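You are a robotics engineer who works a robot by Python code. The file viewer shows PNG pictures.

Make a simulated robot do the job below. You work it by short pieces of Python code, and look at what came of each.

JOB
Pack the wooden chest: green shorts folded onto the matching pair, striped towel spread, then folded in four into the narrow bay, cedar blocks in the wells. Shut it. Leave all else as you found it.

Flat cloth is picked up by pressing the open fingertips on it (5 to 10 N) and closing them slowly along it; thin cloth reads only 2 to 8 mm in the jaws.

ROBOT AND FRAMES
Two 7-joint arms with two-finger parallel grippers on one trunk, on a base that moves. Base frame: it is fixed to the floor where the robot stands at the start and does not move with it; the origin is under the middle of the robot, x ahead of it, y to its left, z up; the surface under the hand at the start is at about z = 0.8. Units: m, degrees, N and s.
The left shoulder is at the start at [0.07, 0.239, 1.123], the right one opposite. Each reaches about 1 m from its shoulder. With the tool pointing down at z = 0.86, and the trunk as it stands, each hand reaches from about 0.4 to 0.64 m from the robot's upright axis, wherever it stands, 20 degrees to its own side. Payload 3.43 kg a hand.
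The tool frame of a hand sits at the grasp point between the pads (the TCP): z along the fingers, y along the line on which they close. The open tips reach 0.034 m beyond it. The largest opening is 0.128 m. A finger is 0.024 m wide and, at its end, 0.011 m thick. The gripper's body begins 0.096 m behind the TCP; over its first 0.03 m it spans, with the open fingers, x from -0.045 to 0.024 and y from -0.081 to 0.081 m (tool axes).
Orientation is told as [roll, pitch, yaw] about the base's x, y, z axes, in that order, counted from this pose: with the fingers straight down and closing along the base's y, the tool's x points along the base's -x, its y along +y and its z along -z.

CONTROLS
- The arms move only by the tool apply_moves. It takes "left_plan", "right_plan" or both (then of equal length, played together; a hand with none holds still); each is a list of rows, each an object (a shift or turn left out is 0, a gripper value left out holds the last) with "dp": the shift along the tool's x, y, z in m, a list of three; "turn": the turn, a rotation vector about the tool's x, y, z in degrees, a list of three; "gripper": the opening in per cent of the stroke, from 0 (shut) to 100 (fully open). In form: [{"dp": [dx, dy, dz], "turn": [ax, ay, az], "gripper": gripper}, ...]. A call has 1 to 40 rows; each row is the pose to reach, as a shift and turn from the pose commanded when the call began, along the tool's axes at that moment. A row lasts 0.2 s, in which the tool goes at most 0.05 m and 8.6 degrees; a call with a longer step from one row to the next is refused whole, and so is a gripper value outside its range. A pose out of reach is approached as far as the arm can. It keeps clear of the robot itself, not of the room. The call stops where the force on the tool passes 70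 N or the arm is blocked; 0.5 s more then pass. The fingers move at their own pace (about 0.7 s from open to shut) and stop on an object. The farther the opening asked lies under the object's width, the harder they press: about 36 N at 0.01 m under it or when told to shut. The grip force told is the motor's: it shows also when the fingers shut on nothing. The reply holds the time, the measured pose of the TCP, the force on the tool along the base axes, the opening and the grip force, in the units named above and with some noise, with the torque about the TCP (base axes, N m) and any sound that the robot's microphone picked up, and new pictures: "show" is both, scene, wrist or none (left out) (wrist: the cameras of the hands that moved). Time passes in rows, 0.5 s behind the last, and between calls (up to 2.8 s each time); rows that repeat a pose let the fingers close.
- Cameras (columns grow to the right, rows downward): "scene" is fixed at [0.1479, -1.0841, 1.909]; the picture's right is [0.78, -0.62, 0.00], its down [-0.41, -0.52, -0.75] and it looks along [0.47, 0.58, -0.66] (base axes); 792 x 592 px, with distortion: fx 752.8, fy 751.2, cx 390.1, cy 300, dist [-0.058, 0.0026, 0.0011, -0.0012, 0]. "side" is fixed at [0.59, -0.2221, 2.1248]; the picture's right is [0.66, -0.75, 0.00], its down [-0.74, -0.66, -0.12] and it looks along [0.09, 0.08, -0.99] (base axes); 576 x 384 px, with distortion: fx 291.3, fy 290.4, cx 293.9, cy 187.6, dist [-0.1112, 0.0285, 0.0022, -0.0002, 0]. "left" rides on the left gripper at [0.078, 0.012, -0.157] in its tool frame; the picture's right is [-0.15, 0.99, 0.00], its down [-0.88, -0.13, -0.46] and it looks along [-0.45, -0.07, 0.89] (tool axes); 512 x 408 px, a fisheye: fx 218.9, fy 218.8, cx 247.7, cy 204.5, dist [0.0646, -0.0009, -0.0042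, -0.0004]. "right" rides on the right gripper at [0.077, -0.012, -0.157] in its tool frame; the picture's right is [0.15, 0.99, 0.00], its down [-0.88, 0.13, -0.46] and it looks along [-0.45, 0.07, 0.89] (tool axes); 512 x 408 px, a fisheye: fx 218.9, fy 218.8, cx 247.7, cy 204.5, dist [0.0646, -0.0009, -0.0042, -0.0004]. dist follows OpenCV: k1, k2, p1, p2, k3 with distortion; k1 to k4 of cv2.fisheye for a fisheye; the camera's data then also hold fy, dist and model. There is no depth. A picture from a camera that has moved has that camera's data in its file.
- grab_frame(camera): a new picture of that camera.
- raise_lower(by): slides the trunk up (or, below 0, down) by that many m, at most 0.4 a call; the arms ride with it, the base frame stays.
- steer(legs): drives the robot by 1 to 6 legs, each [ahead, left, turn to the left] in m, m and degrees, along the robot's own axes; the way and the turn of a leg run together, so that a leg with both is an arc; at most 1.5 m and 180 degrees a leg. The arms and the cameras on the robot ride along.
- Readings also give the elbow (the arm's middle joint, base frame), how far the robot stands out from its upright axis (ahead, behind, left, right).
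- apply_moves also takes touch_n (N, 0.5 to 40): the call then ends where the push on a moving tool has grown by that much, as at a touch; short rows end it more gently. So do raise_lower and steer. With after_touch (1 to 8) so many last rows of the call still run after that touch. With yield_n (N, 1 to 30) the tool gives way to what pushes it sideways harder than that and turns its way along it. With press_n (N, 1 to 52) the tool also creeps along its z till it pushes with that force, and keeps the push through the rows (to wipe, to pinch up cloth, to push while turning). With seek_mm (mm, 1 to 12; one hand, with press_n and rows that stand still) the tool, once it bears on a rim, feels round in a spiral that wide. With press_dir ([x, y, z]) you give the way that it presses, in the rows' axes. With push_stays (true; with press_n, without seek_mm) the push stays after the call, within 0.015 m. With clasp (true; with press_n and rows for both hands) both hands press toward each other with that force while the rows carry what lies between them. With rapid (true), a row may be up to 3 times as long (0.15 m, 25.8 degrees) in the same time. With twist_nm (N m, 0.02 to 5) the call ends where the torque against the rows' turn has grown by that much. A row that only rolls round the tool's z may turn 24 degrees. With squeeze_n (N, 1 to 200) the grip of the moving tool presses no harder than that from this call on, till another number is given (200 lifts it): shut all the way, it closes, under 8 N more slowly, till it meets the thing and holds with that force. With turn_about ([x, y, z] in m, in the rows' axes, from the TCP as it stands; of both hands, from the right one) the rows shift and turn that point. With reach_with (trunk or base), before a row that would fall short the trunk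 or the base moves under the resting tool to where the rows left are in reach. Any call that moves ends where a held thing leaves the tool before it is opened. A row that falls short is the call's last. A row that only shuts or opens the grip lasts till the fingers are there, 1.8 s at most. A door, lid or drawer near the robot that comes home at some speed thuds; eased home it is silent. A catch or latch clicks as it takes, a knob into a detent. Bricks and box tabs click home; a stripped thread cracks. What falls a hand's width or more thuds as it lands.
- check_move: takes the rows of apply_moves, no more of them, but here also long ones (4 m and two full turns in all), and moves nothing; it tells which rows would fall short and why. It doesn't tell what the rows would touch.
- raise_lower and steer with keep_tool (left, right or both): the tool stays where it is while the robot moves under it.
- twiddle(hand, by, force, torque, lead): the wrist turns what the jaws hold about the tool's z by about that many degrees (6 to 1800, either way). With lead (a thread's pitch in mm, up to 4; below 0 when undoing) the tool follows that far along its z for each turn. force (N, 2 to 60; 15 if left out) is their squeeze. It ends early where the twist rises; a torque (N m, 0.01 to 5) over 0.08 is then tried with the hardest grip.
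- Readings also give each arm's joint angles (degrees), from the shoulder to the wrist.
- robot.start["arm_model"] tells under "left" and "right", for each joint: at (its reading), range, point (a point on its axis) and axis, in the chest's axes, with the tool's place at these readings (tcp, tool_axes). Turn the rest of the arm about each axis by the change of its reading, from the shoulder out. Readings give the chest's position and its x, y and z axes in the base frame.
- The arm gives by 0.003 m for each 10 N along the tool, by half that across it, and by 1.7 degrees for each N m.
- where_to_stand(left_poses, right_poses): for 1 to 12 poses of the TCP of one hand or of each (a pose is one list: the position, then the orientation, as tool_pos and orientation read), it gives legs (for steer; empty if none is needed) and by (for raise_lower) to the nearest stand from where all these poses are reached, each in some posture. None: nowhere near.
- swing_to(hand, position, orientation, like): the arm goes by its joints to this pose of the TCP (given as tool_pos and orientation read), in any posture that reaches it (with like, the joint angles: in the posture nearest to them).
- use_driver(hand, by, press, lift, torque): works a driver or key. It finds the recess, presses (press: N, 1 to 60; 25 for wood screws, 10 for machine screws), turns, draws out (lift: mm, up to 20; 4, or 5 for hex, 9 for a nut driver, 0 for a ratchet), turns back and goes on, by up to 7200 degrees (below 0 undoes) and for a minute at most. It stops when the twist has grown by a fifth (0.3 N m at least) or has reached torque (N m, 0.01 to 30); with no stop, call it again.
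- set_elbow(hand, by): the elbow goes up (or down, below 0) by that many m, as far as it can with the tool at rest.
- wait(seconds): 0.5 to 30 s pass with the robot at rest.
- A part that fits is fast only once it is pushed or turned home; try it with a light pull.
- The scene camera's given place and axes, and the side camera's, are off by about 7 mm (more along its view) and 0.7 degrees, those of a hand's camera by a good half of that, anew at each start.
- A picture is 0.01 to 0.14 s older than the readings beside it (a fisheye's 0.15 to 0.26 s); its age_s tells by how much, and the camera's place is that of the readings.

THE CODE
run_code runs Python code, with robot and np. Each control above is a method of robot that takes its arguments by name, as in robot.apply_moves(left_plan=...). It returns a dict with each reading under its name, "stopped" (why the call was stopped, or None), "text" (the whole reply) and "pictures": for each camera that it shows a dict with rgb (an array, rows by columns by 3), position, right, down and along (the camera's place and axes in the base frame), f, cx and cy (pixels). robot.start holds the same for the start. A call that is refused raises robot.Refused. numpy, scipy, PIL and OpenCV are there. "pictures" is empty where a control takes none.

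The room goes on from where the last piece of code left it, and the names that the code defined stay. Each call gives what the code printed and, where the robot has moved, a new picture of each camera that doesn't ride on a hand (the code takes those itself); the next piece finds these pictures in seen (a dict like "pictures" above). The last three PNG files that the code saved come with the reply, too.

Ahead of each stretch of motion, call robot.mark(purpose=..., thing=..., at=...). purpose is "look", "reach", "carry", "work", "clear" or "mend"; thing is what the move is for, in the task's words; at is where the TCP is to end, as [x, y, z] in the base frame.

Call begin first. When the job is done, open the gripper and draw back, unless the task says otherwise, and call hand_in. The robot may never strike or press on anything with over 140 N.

Request:
begin()

```text
The code runs in /workdir/runs/start0.
time_s: 0.0
left_tool_pos: [0.6488, 0.313, 1.0052]
left_orientation: [0.0, 0.1, 0.1]
left_contact_force: [0.0, 0.0, 0.0]
left_wrist_torque: [0.0, 0.0, 0.0]
left_width: 0.128
left_grip_force: 0.2
left_joint angles: [102.1, 45.8, -90.1, 90.0, 98.3, -98.3, 44.8]
left_elbow: [0.385, 0.524, 1.19]
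right_tool_pos: [0.5118, -0.1049, 0.9651]
right_orientation: [0.0, 0.0, 0.0]
right_contact_force: [0.0, 0.0, 0.0]
right_wrist_torque: [0.0, 0.0, 0.0]
right_width: 0.128
right_grip_force: 0.0
right_joint angles: [94.2, 31.5, -82.0, 116.7, -82.4, 97.5, -94.1]
right_elbow: [0.451, -0.436, 1.155]
trunk travel left (down, up): [-0.603, 0.337]
robot x, y, heading: [-0.0011, 0.0006, -0.1]
stands out: [0.7, 0.3, 0.6, 0.51]
chest position: [0.0049, 0.0007, 1.1226]
chest axes: [[1.0, 0.0, -0.0044], [0.0, 1.0, -0.0006], [0.0044, 0.0006, 1.0]]
at 0 s; pictures: scene, side
```

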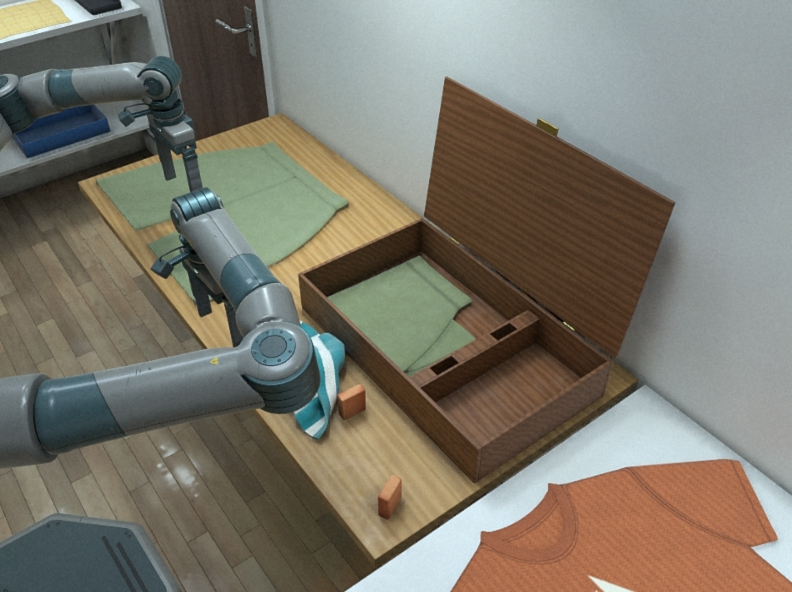

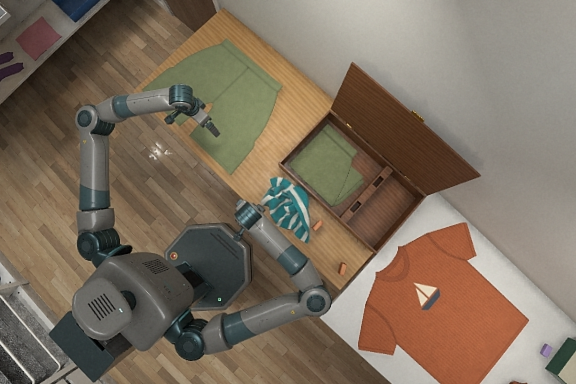

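```python
import json, cv2
from PIL import Image
s=robot.start
for k,v in s.items():
    if k=='pictures':
        for c,p in v.items(): print(c,{a:(b if a!='rgb' else b.shape) for a,b in p.items()})
    else: print(k,v)
P={}
for c in ['scene','side','left','right']:
    r=robot.grab_frame(camera=c)
    P[c]=r['pictures'][c]
    print(c,{a:(b if a!='rgb' else b.shape) for a,b in P[c].items()})
def save(img,name,scale=1,box=None):
    im=Image.fromarray(img)
    if box: im=im.crop(box)
    if scale!=1: im=im.resize((int(im.width*scale),int(im.height*scale)),Image.LANCZOS)
    im.save(name)
save(P['left']['rgb'],'l.png',2);save(P['right']['rgb'],'r.png',2);save(P['side']['rgb'],'s.png',3,(120,0,500,340))
```

```text
stopped None
text time_s: 0.0
left_tool_pos: [0.6488, 0.313, 1.0052]
left_orientation: [0.0, 0.1, 0.1]
left_contact_force: [0.0, 0.0, 0.0]
left_wrist_torque: [0.0, 0.0, 0.0]
left_width: 0.128
left_grip_force: 0.2
left_joint angles: [102.1, 45.8, -90.1, 90.0, 98.3, -98.3, 44.8]
left_elbow: [0.385, 0.524, 1.19]
right_tool_pos: [0.5118, -0.1049, 0.9651]
right_orientation: [0.0, 0.0, 0.0]
right_contact_force: [0.0, 0.0, 0.0]
right_wrist_torque: [0.0, 0.0, 0.0]
right_width: 0.128
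right_grip_force: 0.0
right_joint angles: [94.2, 31.5, -82.0, 116.7, -82.4, 97.5, -94.1]
right_elbow: [0.451, -0.436, 1.155]
trunk travel left (down, up): [-0.603, 0.337]
robot x, y, heading: [-0.0011, 0.0006, -0.1]
stands out: [0.7, 0.3, 0.6, 0.51]
chest position: [0.0049, 0.0007, 1.1226]
chest axes: [[1.0, 0.0, -0.0044], [0.0, 1.0, -0.0006], [0.0044, 0.0006, 1.0]]
time_s 0.0
left_tool_pos [0.6488, 0.313, 1.0052]
left_orientation [0.0, 0.1, 0.1]
left_contact_force [0.0, 0.0, 0.0]
left_wrist_torque [0.0, 0.0, 0.0]
left_width 0.128
left_grip_force 0.2
left_joint angles [102.1, 45.8, -90.1, 90.0, 98.3, -98.3, 44.8]
left_elbow [0.385, 0.524, 1.19]
right_tool_pos [0.5118, -0.1049, 0.9651]
right_orientation [0.0, 0.0, 0.0]
right_contact_force [0.0, 0.0, 0.0]
right_wrist_torque [0.0, 0.0, 0.0]
right_width 0.128
right_grip_force 0.0
right_joint angles [94.2, 31.5, -82.0, 116.7, -82.4, 97.5, -94.1]
right_elbow [0.451, -0.436, 1.155]
trunk travel left (down, up) [-0.603, 0.337]
robot x, y, heading [-0.0011, 0.0006, -0.1]
stands out [0.7, 0.3, 0.6, 0.51]
chest position [0.0049, 0.0007, 1.1226]
chest axes [[1.0, 0.0, -0.0044], [0.0, 1.0, -0.0006], [0.0044, 0.0006, 1.0]]
scene {'position': array([ 0.1479, -1.0841,  1.909 ]), 'right': array([ 0.7817, -0.6237,  0.    ]), 'down': array([-0.4141, -0.519 , -0.7478]), 'along': array([ 0.4664,  0.5846, -0.6639]), 'f': 752.8, 'cx': 390.1, 'cy': 300.0, 'fy': 751.2, 'dist': array([-0.058 ,  0.0026,  0.0011, -0.0012,  0.    ]), 'model': 'radial', 'age_s': 0.04, 'rgb': (592, 792, 3)}
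right {'position': array([ 0.4345, -0.117 ,  1.121 ]), 'right': array([-1.461e-01,  9.892e-01,  6.000e-04]), 'down': array([0.8807, 0.1298, 0.4556]), 'along': array([ 0.4506,  0.067 , -0.8903]), 'f': 218.9, 'cx': 247.7, 'cy': 204.5, 'fy': 218.8, 'dist': array([ 0.0646, -0.0009, -0.0042, -0.0004]), 'model': 'fisheye', 'age_s': 0.173, 'rgb': (408, 512, 3)}
left {'position': array([0.571 , 0.3247, 1.1624]), 'right': array([ 0.1457,  0.9894, -0.    ]), 'down': array([ 0.881 , -0.1297,  0.4549]), 'along': array([ 0.45  , -0.0663, -0.8906]), 'f': 218.9, 'cx': 247.7, 'cy': 204.5, 'fy': 218.8, 'dist': array([ 0.0646, -0.0009, -0.0042, -0.0004]), 'model': 'fisheye', 'age_s': 0.235, 'rgb': (408, 512, 3)}
side {'position': array([ 0.59  , -0.2221,  2.1248]), 'right': array([ 0.6637, -0.748 ,  0.    ]), 'down': array([-0.7429, -0.6593, -0.1158]), 'along': array([ 0.0866,  0.0769, -0.9933]), 'f': 291.3, 'cx': 293.9, 'cy': 187.6, 'fy': 290.4, 'dist': array([-0.1112,  0.0285,  0.0022, -0.0002,  0.    ]), 'model': 'radial', 'age_s': 0.033, 'rgb': (384, 576, 3)}
arm_model {'left': {'at': [102.06, 45.77, -90.14, 89.97, 98.34, -98.34, 44.85], 'range': [[-66.0, 170.0], [-23.0, 147.0], [-147.0, 147.0], [2.0, 144.0], [-164.0, 164.0], [-115.0, 115.0], [-172.0, 172.0]], 'point': [[0.065, 0.1626, 0.0008], [0.065, 0.2387, 0.0008], [0.1526, 0.3308, 0.02], [0.3799, 0.5229, 0.0696], [0.4776, 0.4712, 0.0907], [0.638, 0.3116, 0.125], [0.6385, 0.3116, 0.07]], 'axis': [[0.0, -1.0, -0.0006], [-0.2133, -0.0006, 0.977], [-0.6815, -0.7164, -0.1492], [0.2116, 0.0023, -0.9774], [-0.701, 0.6972, -0.1501], [-0.7046, -0.7096, -0.0058], [-0.0077, -0.0005, 1.0]], 'slides': [False, False, False, False, False, False, False], 'tcp': [0.6399, 0.3117, -0.111], 'tool_axes': [[-1.0, -0.0009, -0.0077], [-0.0009, 1.0, 0.0005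], [0.0077, 0.0005, -1.0]]}, 'right': {'at': [94.19, 31.49, -81.97, 116.67, -82.39, 97.45, -94.08], 'range': [[-66.0, 170.0], [-23.0, 147.0], [-147.0, 147.0], [2.0, 144.0], [-164.0, 164.0], [-115.0, 115.0], [-172.0, 172.0]], 'point': [[0.065, -0.164, 0.0005], [0.065, -0.2401, 0.0005], [0.1743, -0.3073, 0.0089], [0.4457, -0.4364, 0.0345], [0.4854, -0.3327, 0.0532], [0.5013, -0.1064, 0.0832], [0.5018, -0.1063, 0.0282]], 'axis': [[0.0, -1.0, -0.0006], [0.0774, 0.0006, -0.997], [0.8502, -0.5224, 0.0657], [-0.1494, -0.1198, 0.9815], [0.0695, 0.9889, 0.1312], [-0.9974, 0.0712, -0.0082], [0.0083, 0.001, -1.0]], 'slides': [False, False, False, False, False, False, False], 'tcp': [0.5033, -0.1061, -0.1528], 'tool_axes': [[-1.0, 0.0001, -0.0083], [0.0001, 1.0, 0.001], [0.0083, 0.001, -1.0]]}}
scene {'position': array([ 0.1479, -1.0841,  1.909 ]), 'right': array([ 0.7817, -0.6237,  0.    ]), 'down': array([-0.4141, -0.519 , -0.7478]), 'along': array([ 0.4664,  0.5846, -0.6639]), 'f': 752.8, 'cx': 390.1, 'cy': 300.0, 'fy': 751.2, 'dist': array([-0.058 ,  0.0026,  0.0011, -0.0012,  0.    ]), 'model': 'radial', 'age_s': 0.04, 'rgb': (592, 792, 3)}
side {'position': array([ 0.59  , -0.2221,  2.1248]), 'right': array([ 0.6637, -0.748 ,  0.    ]), 'down': array([-0.7429, -0.6593, -0.1158]), 'along': array([ 0.0866,  0.0769, -0.9933]), 'f': 291.3, 'cx': 293.9, 'cy': 187.6, 'fy': 290.4, 'dist': array([-0.1112,  0.0285,  0.0022, -0.0002,  0.    ]), 'model': 'radial', 'age_s': 0.033, 'rgb': (384, 576, 3)}
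left {'position': array([0.571 , 0.3247, 1.1624]), 'right': array([ 0.1457,  0.9894, -0.    ]), 'down': array([ 0.881 , -0.1297,  0.4549]), 'along': array([ 0.45  , -0.0663, -0.8906]), 'f': 218.9, 'cx': 247.7, 'cy': 204.5, 'fy': 218.8, 'dist': array([ 0.0646, -0.0009, -0.0042, -0.0004]), 'model': 'fisheye', 'age_s': 0.235, 'rgb': (408, 512, 3)}
right {'position': array([ 0.4345, -0.117 ,  1.121 ]), 'right': array([-1.461e-01,  9.892e-01,  6.000e-04]), 'down': array([0.8807, 0.1298, 0.4556]), 'along': array([ 0.4506,  0.067 , -0.8903]), 'f': 218.9, 'cx': 247.7, 'cy': 204.5, 'fy': 218.8, 'dist': array([ 0.0646, -0.0009, -0.0042, -0.0004]), 'model': 'fisheye', 'age_s': 0.173, 'rgb': (408, 512, 3)}
at 0 s; pictures: l.png, r.png, s.png
```

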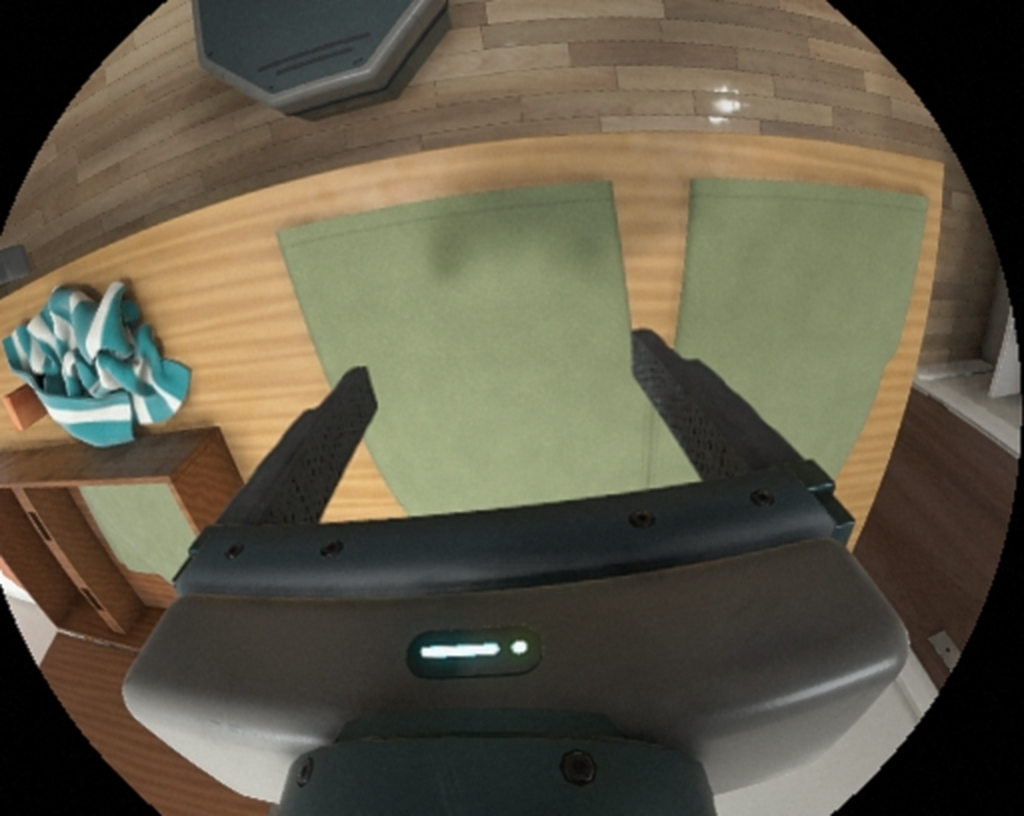

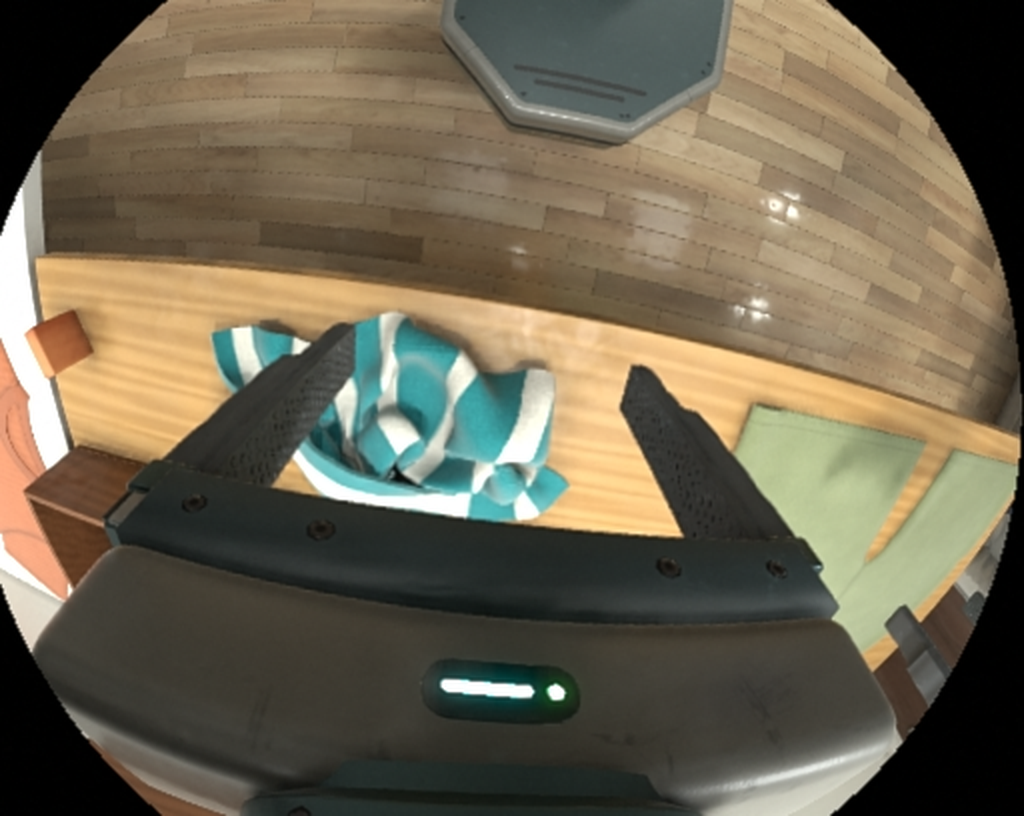

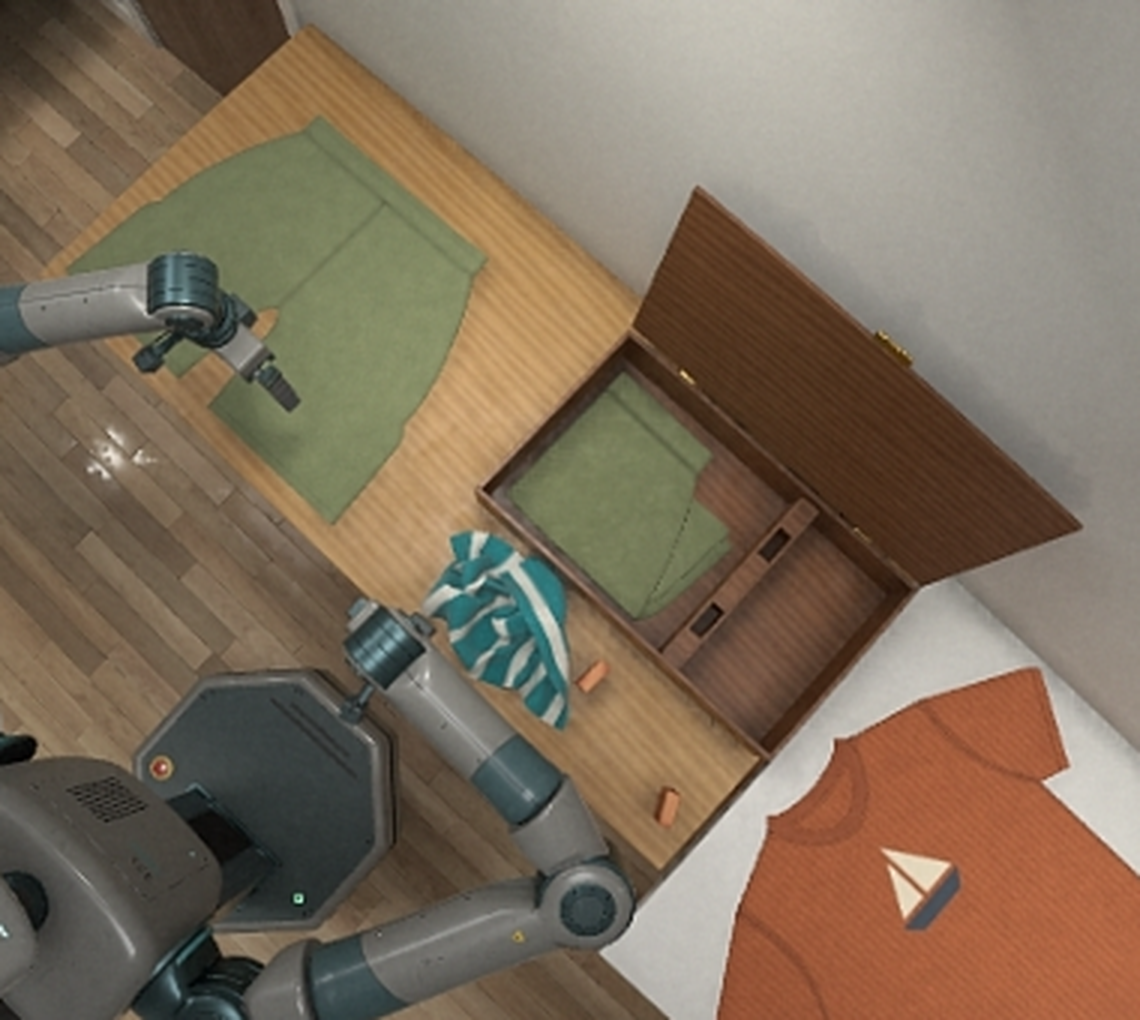

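```python
from scipy.spatial.transform import Rotation as Rot
np.set_printoptions(precision=4,suppress=True,linewidth=160)
def proj(c,X):
    X=np.asarray(X,float); sh=X.shape[:-1]; X=X.reshape(-1,3)-c['position']
    x=X@c['right'];y=X@c['down'];z=X@c['along']; d=c['dist']
    if c['model']=='fisheye':
        r=np.hypot(x,y)+1e-12; th=np.arctan2(r,z); t=th*(1+d[0]*th**2+d[1]*th**4+d[2]*th**6+d[3]*th**8)
        u=t*x/r; v=t*y/r
        bad=th>1.5
    else:
        a=x/z;b=y/z;r2=a*a+b*b;k=1+d[0]*r2+d[1]*r2**2+d[4]*r2**3
        u=a*k+2*d[2]*a*b+d[3]*(r2+2*a*a); v=b*k+d[2]*(r2+2*b*b)+2*d[3]*a*b
        bad=(z<=0)|(r2>2.5)
    o=np.stack([c['f']*u+c['cx'],c['fy']*v+c['cy']],-1); o[bad]=-1000
    return o.reshape(*sh,2)
def ray(c,uv):
    K=np.array([[c['f'],0,c['cx']],[0,c['fy'],c['cy']],[0,0,1]]);p=np.array(uv,float).reshape(1,1,2)
    if c['model']=='fisheye': n=cv2.fisheye.undistortPoints(p,K,np.array(c['dist'],float)).ravel()
    else: n=cv2.undistortPointsIter(p,K,np.array(c['dist'],float),None,None,(3,100,1e-9)).ravel()
    d=n[0]*c['right']+n[1]*c['down']+c['along']; return d/np.linalg.norm(d)
def bp(c,uv,z):
    d=ray(c,uv); return c['position']+d*(z-c['position'][2])/d[2]
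def tri(*obs):
    A=np.zeros((3,3));b=np.zeros(3)
    for c,uv in obs:
        d=ray(c,uv);M=np.eye(3)-np.outer(d,d);A+=M;b+=M@c['position']
    X=np.linalg.solve(A,b)
    return X,[np.round(proj(c,X)-np.array(uv),1) for c,uv in obs]
def ortho(c,z,xr,yr,res=0.001,name=None,grid=0.05,marks=()):
    # picture: up=+x, left=+y
    xs=np.arange(xr[1],xr[0],-res); ys=np.arange(yr[1],yr[0],-res)
    X=np.stack([*np.meshgrid(xs,ys,indexing='ij'),np.full((len(xs),len(ys)),z)],-1)
    uv=proj(c,X).astype(np.float32)
    im=cv2.remap(c['rgb'],uv[...,0],uv[...,1],cv2.INTER_CUBIC)
    raw=im.copy()
    if grid:
        ov=im.copy()
        for x in np.arange(np.ceil(xr[0]/grid)*grid,xr[1],grid):
            r=int(round((xr[1]-x)/res)); cv2.line(ov,(0,r),(im.shape[1],r),(255,255,255),1)
        for y in np.arange(np.ceil(yr[0]/grid)*grid,yr[1],grid):
            q=int(round((yr[1]-y)/res)); cv2.line(ov,(q,0),(q,im.shape[0]),(255,255,255),1)
        im=cv2.addWeighted(im,0.8,ov,0.2,0)
        for x in np.arange(np.ceil(xr[0]/grid)*grid,xr[1],grid):
            r=int(round((xr[1]-x)/res)); cv2.putText(im,'%.2f'%x,(2,r+4),0,0.4,(255,255,0),1)
        for y in np.arange(np.ceil(yr[0]/grid)*grid,yr[1],grid):
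            q=int(round((yr[1]-y)/res)); cv2.putText(im,'%.2f'%y,(q-16,12),0,0.4,(255,255,0),1)
    for m in marks:
        cv2.circle(im,(int(round((yr[1]-m[1])/res)),int(round((xr[1]-m[0])/res))),4,(255,0,0),1)
    if name: Image.fromarray(im).save(name)
    return raw
def zoom(c,box,scale,name,step=20,pts=()):
    im=Image.fromarray(c['rgb']).crop(box); im=np.array(im.resize((int(im.width*scale),int(im.height*scale)),Image.BICUBIC))
    for u in range(int(np.ceil(box[0]/step)*step),box[2],step):
        q=int((u-box[0]+.5)*scale); cv2.line(im,(q,0),(q,8),(255,255,0),1); cv2.putText(im,str(u),(q-12,20),0,0.4,(255,255,0),1)
    for v in range(int(np.ceil(box[1]/step)*step),box[3],step):
        q=int((v-box[1]+.5)*scale); cv2.line(im,(0,q),(8,q),(255,255,0),1); cv2.putText(im,str(v),(10,q+4),0,0.4,(255,255,0),1)
    for p in pts:
        u,v=proj(c,p); cv2.circle(im,(int((u-box[0]+.5)*scale),int((v-box[1]+.5)*scale)),3,(255,0,0),-1)
    Image.fromarray(im).save(name)
def avg(cam,n=6):
    fs=[robot.grab_frame(camera=cam)['pictures'][cam] for i in range(n)]
    c=dict(fs[-1]); c['rgb']=np.mean([f['rgb'] for f in fs],0).round().astype(np.uint8); return c
P0={c:avg(c) for c in ['scene','side','left','right']}
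ortho(P0['side'],0.8,(0.35,1.25),(-0.7,0.9),0.00125,'o1.png')
ortho(P0['scene'],0.8,(0.35,1.25),(-0.7,0.9),0.00125,'o2.png')
zoom(P0['scene'],(280,190,660,530),3,'z.png')
```

```text
at 0 s; pictures: o1.png, o2.png, z.png
```

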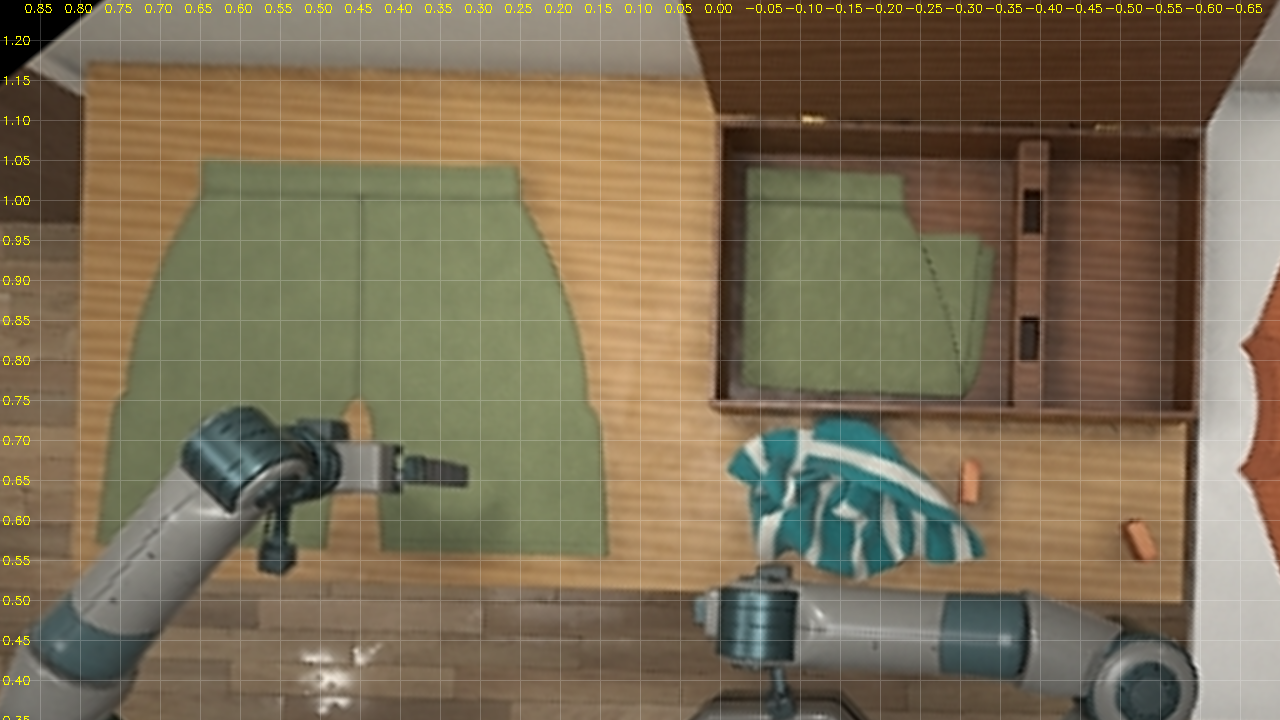

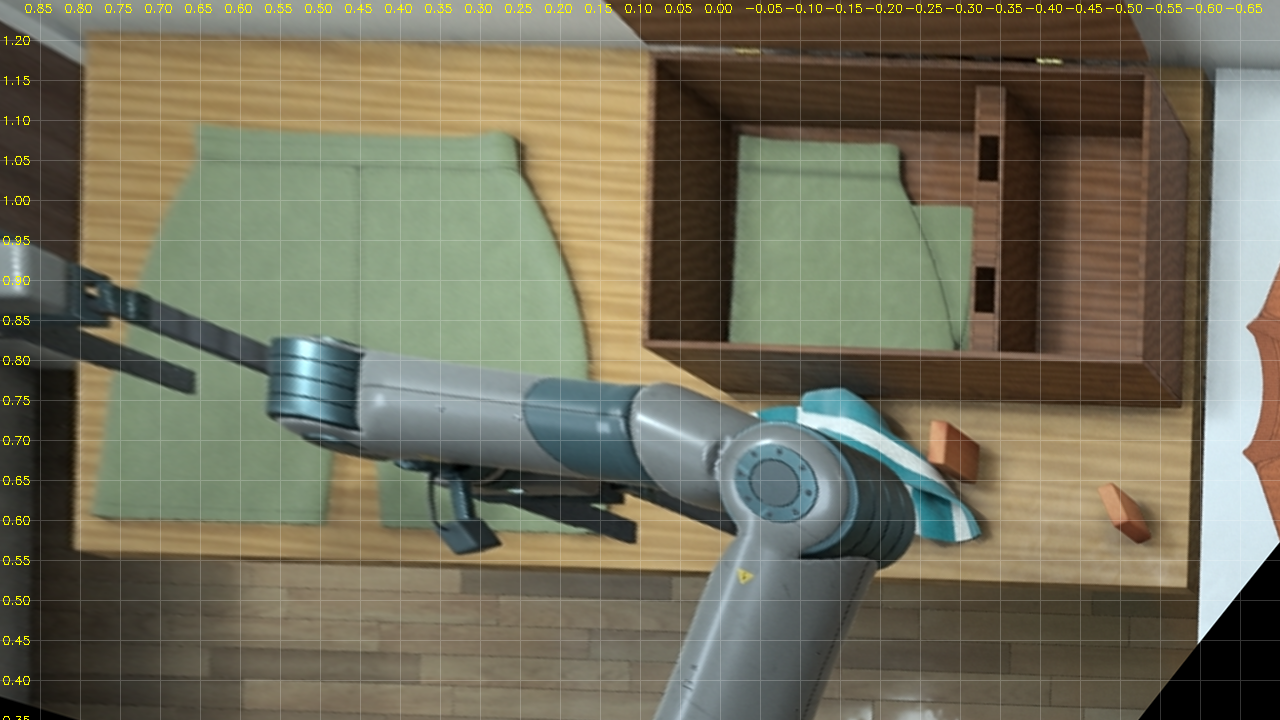

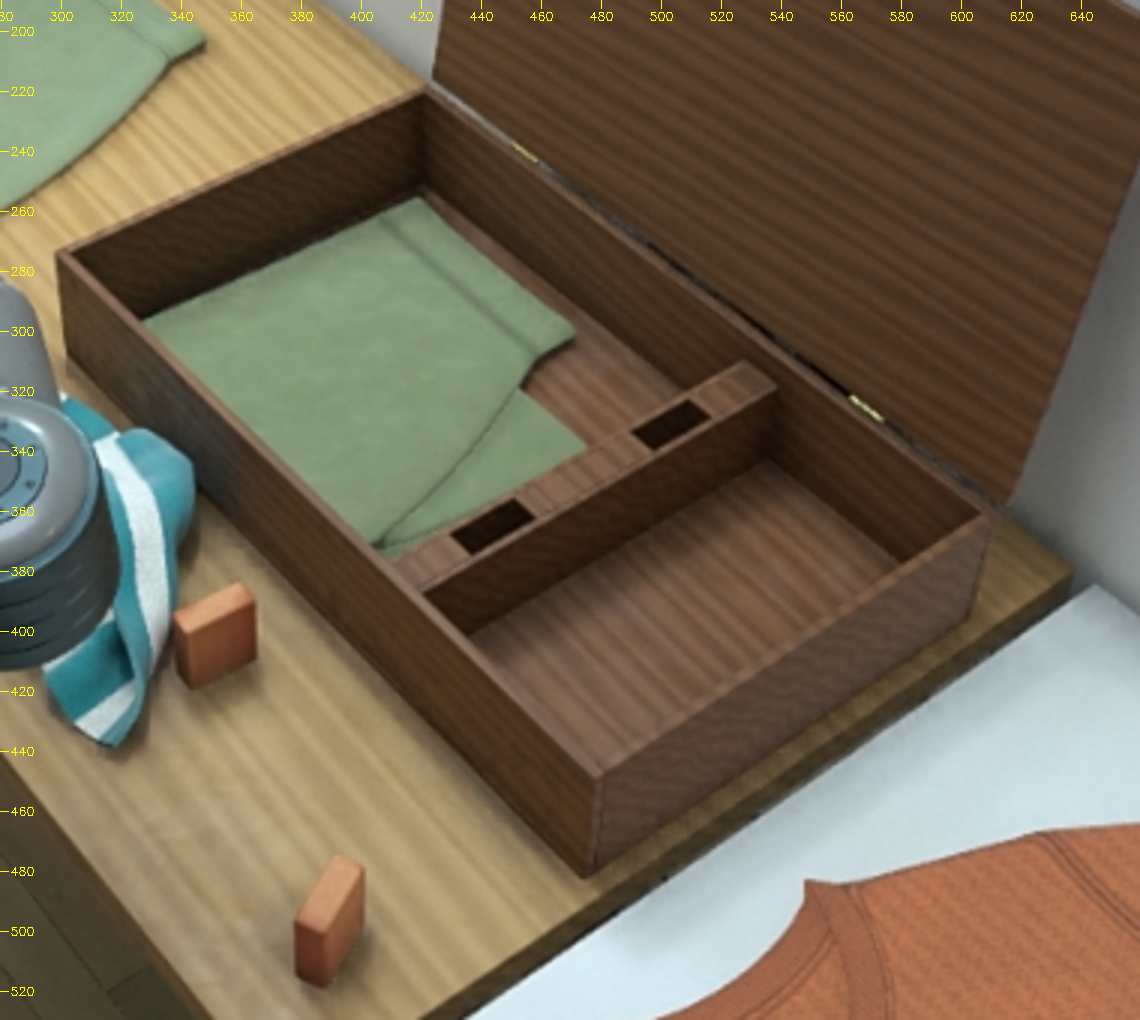

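```python
zoom(P0['scene'],(60,100,360,340),4,'z1.png')
zoom(P0['side'],(130,0,330,190),6,'z2.png',10)
zoom(P0['side'],(250,50,490,310),4.5,'z3.png',10)
```

```text
at 0 s; pictures: z1.png, z2.png, z3.png
```

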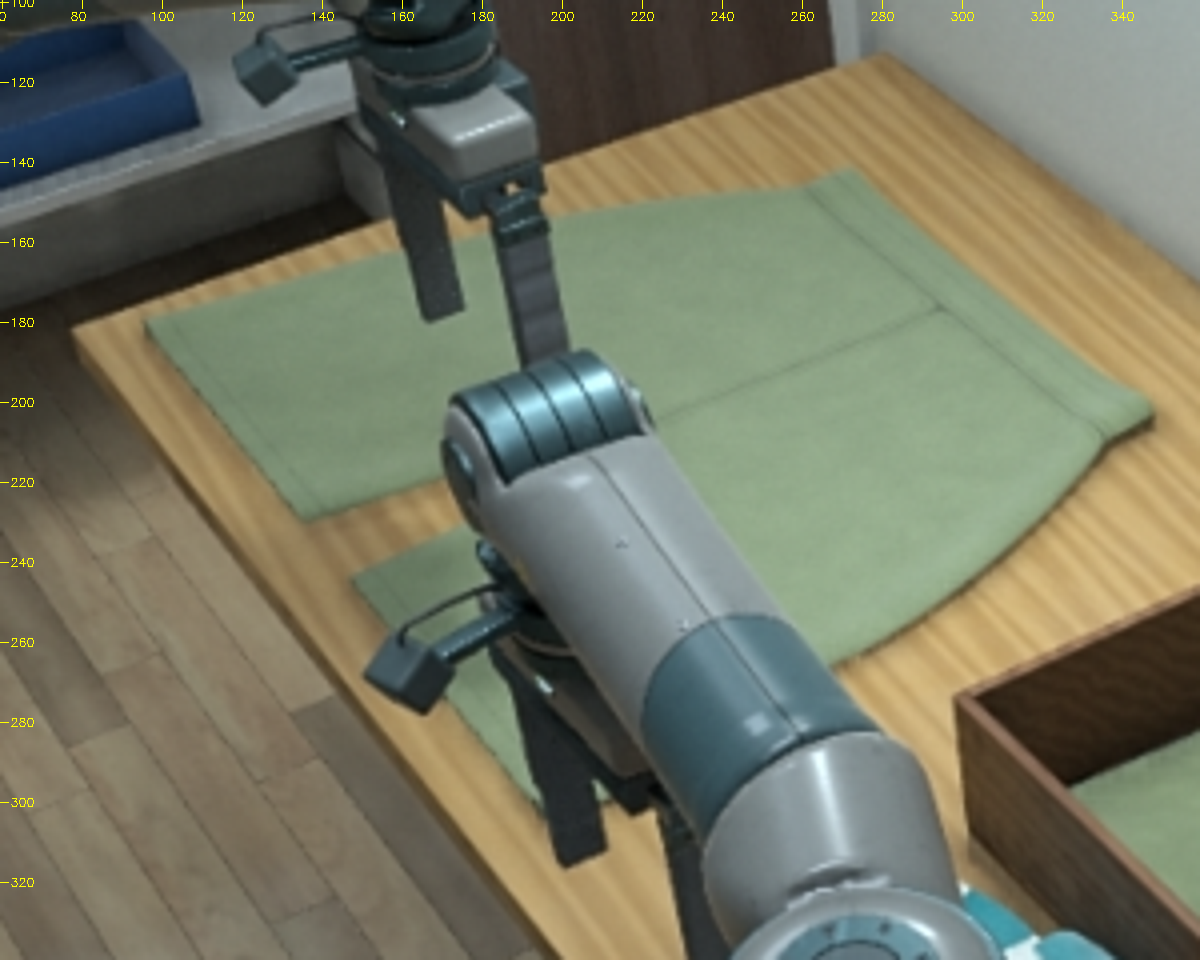

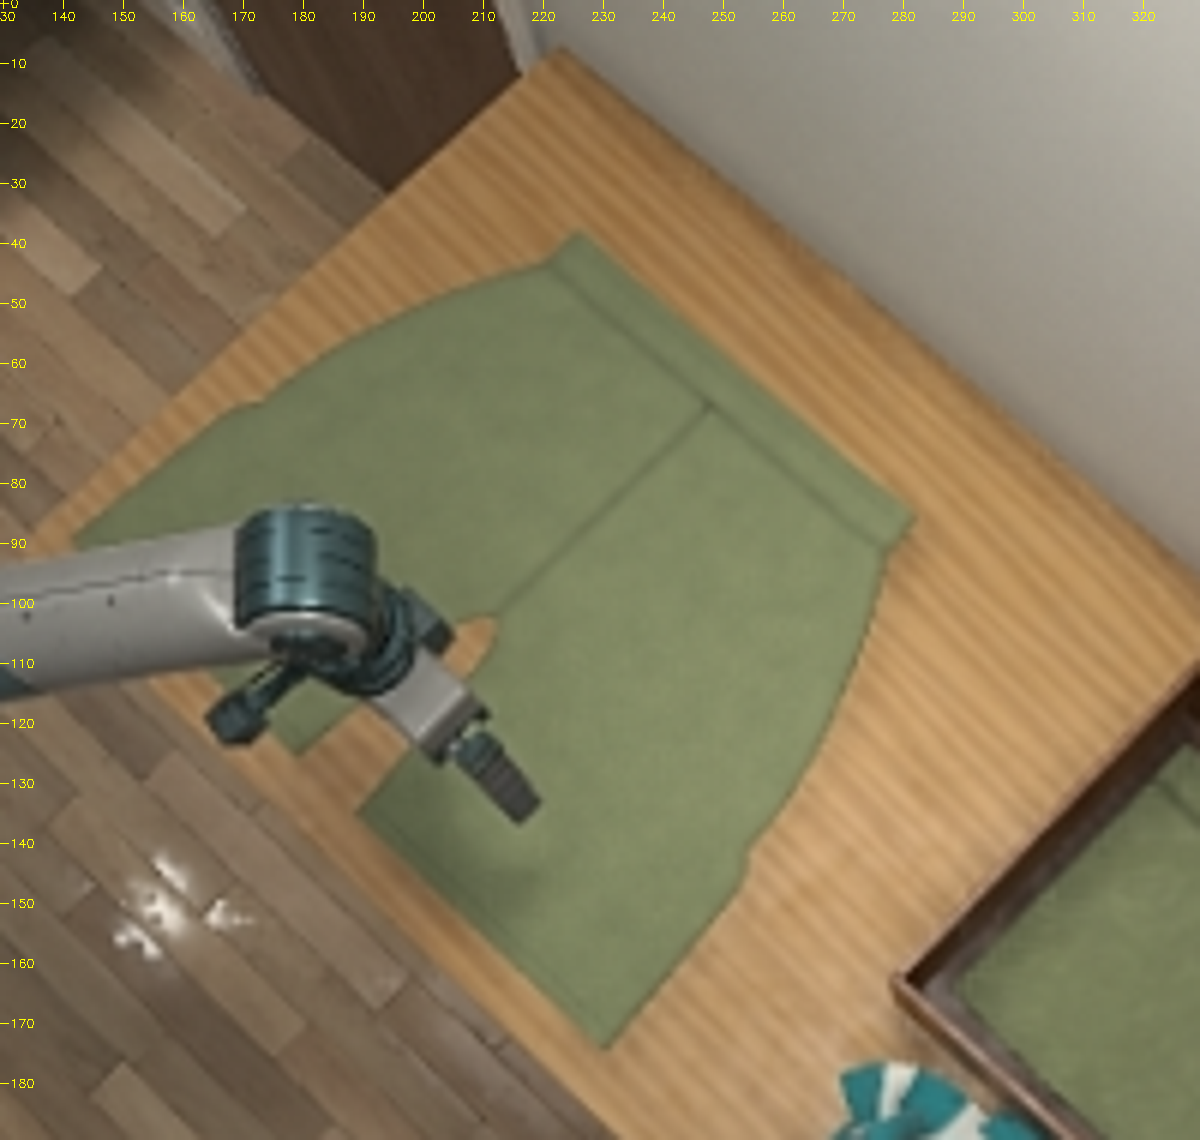

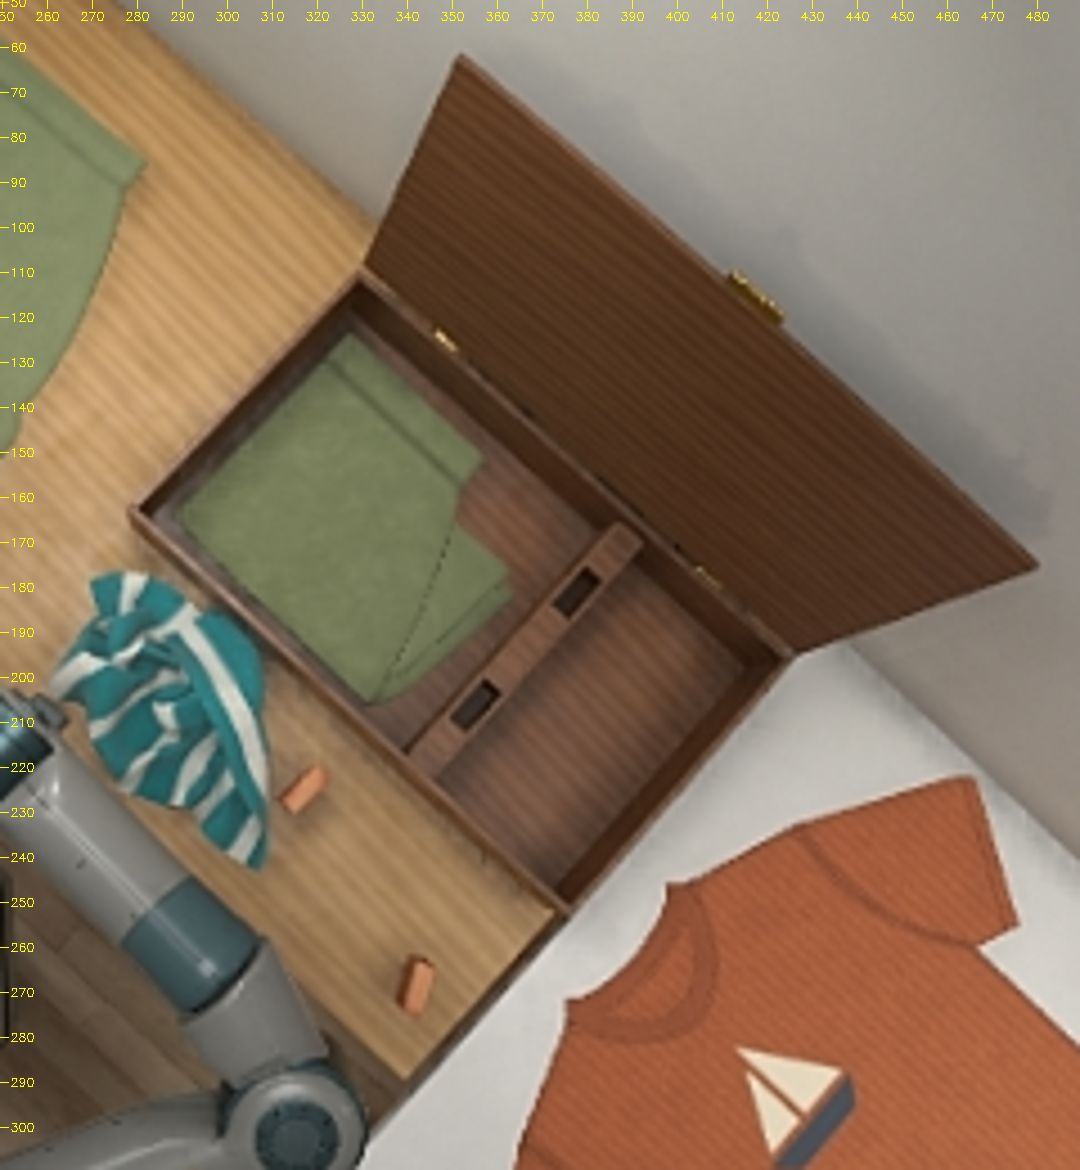

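```python
zoom(P0['left'],(0,60,256,340),4,'z1.png')
zoom(P0['left'],(256,50,512,300),4,'z2.png')
zoom(P0['right'],(0,100,512,360),2.8,'z3.png')
```

```text
at 0 s; pictures: z1.png, z2.png, z3.png
```

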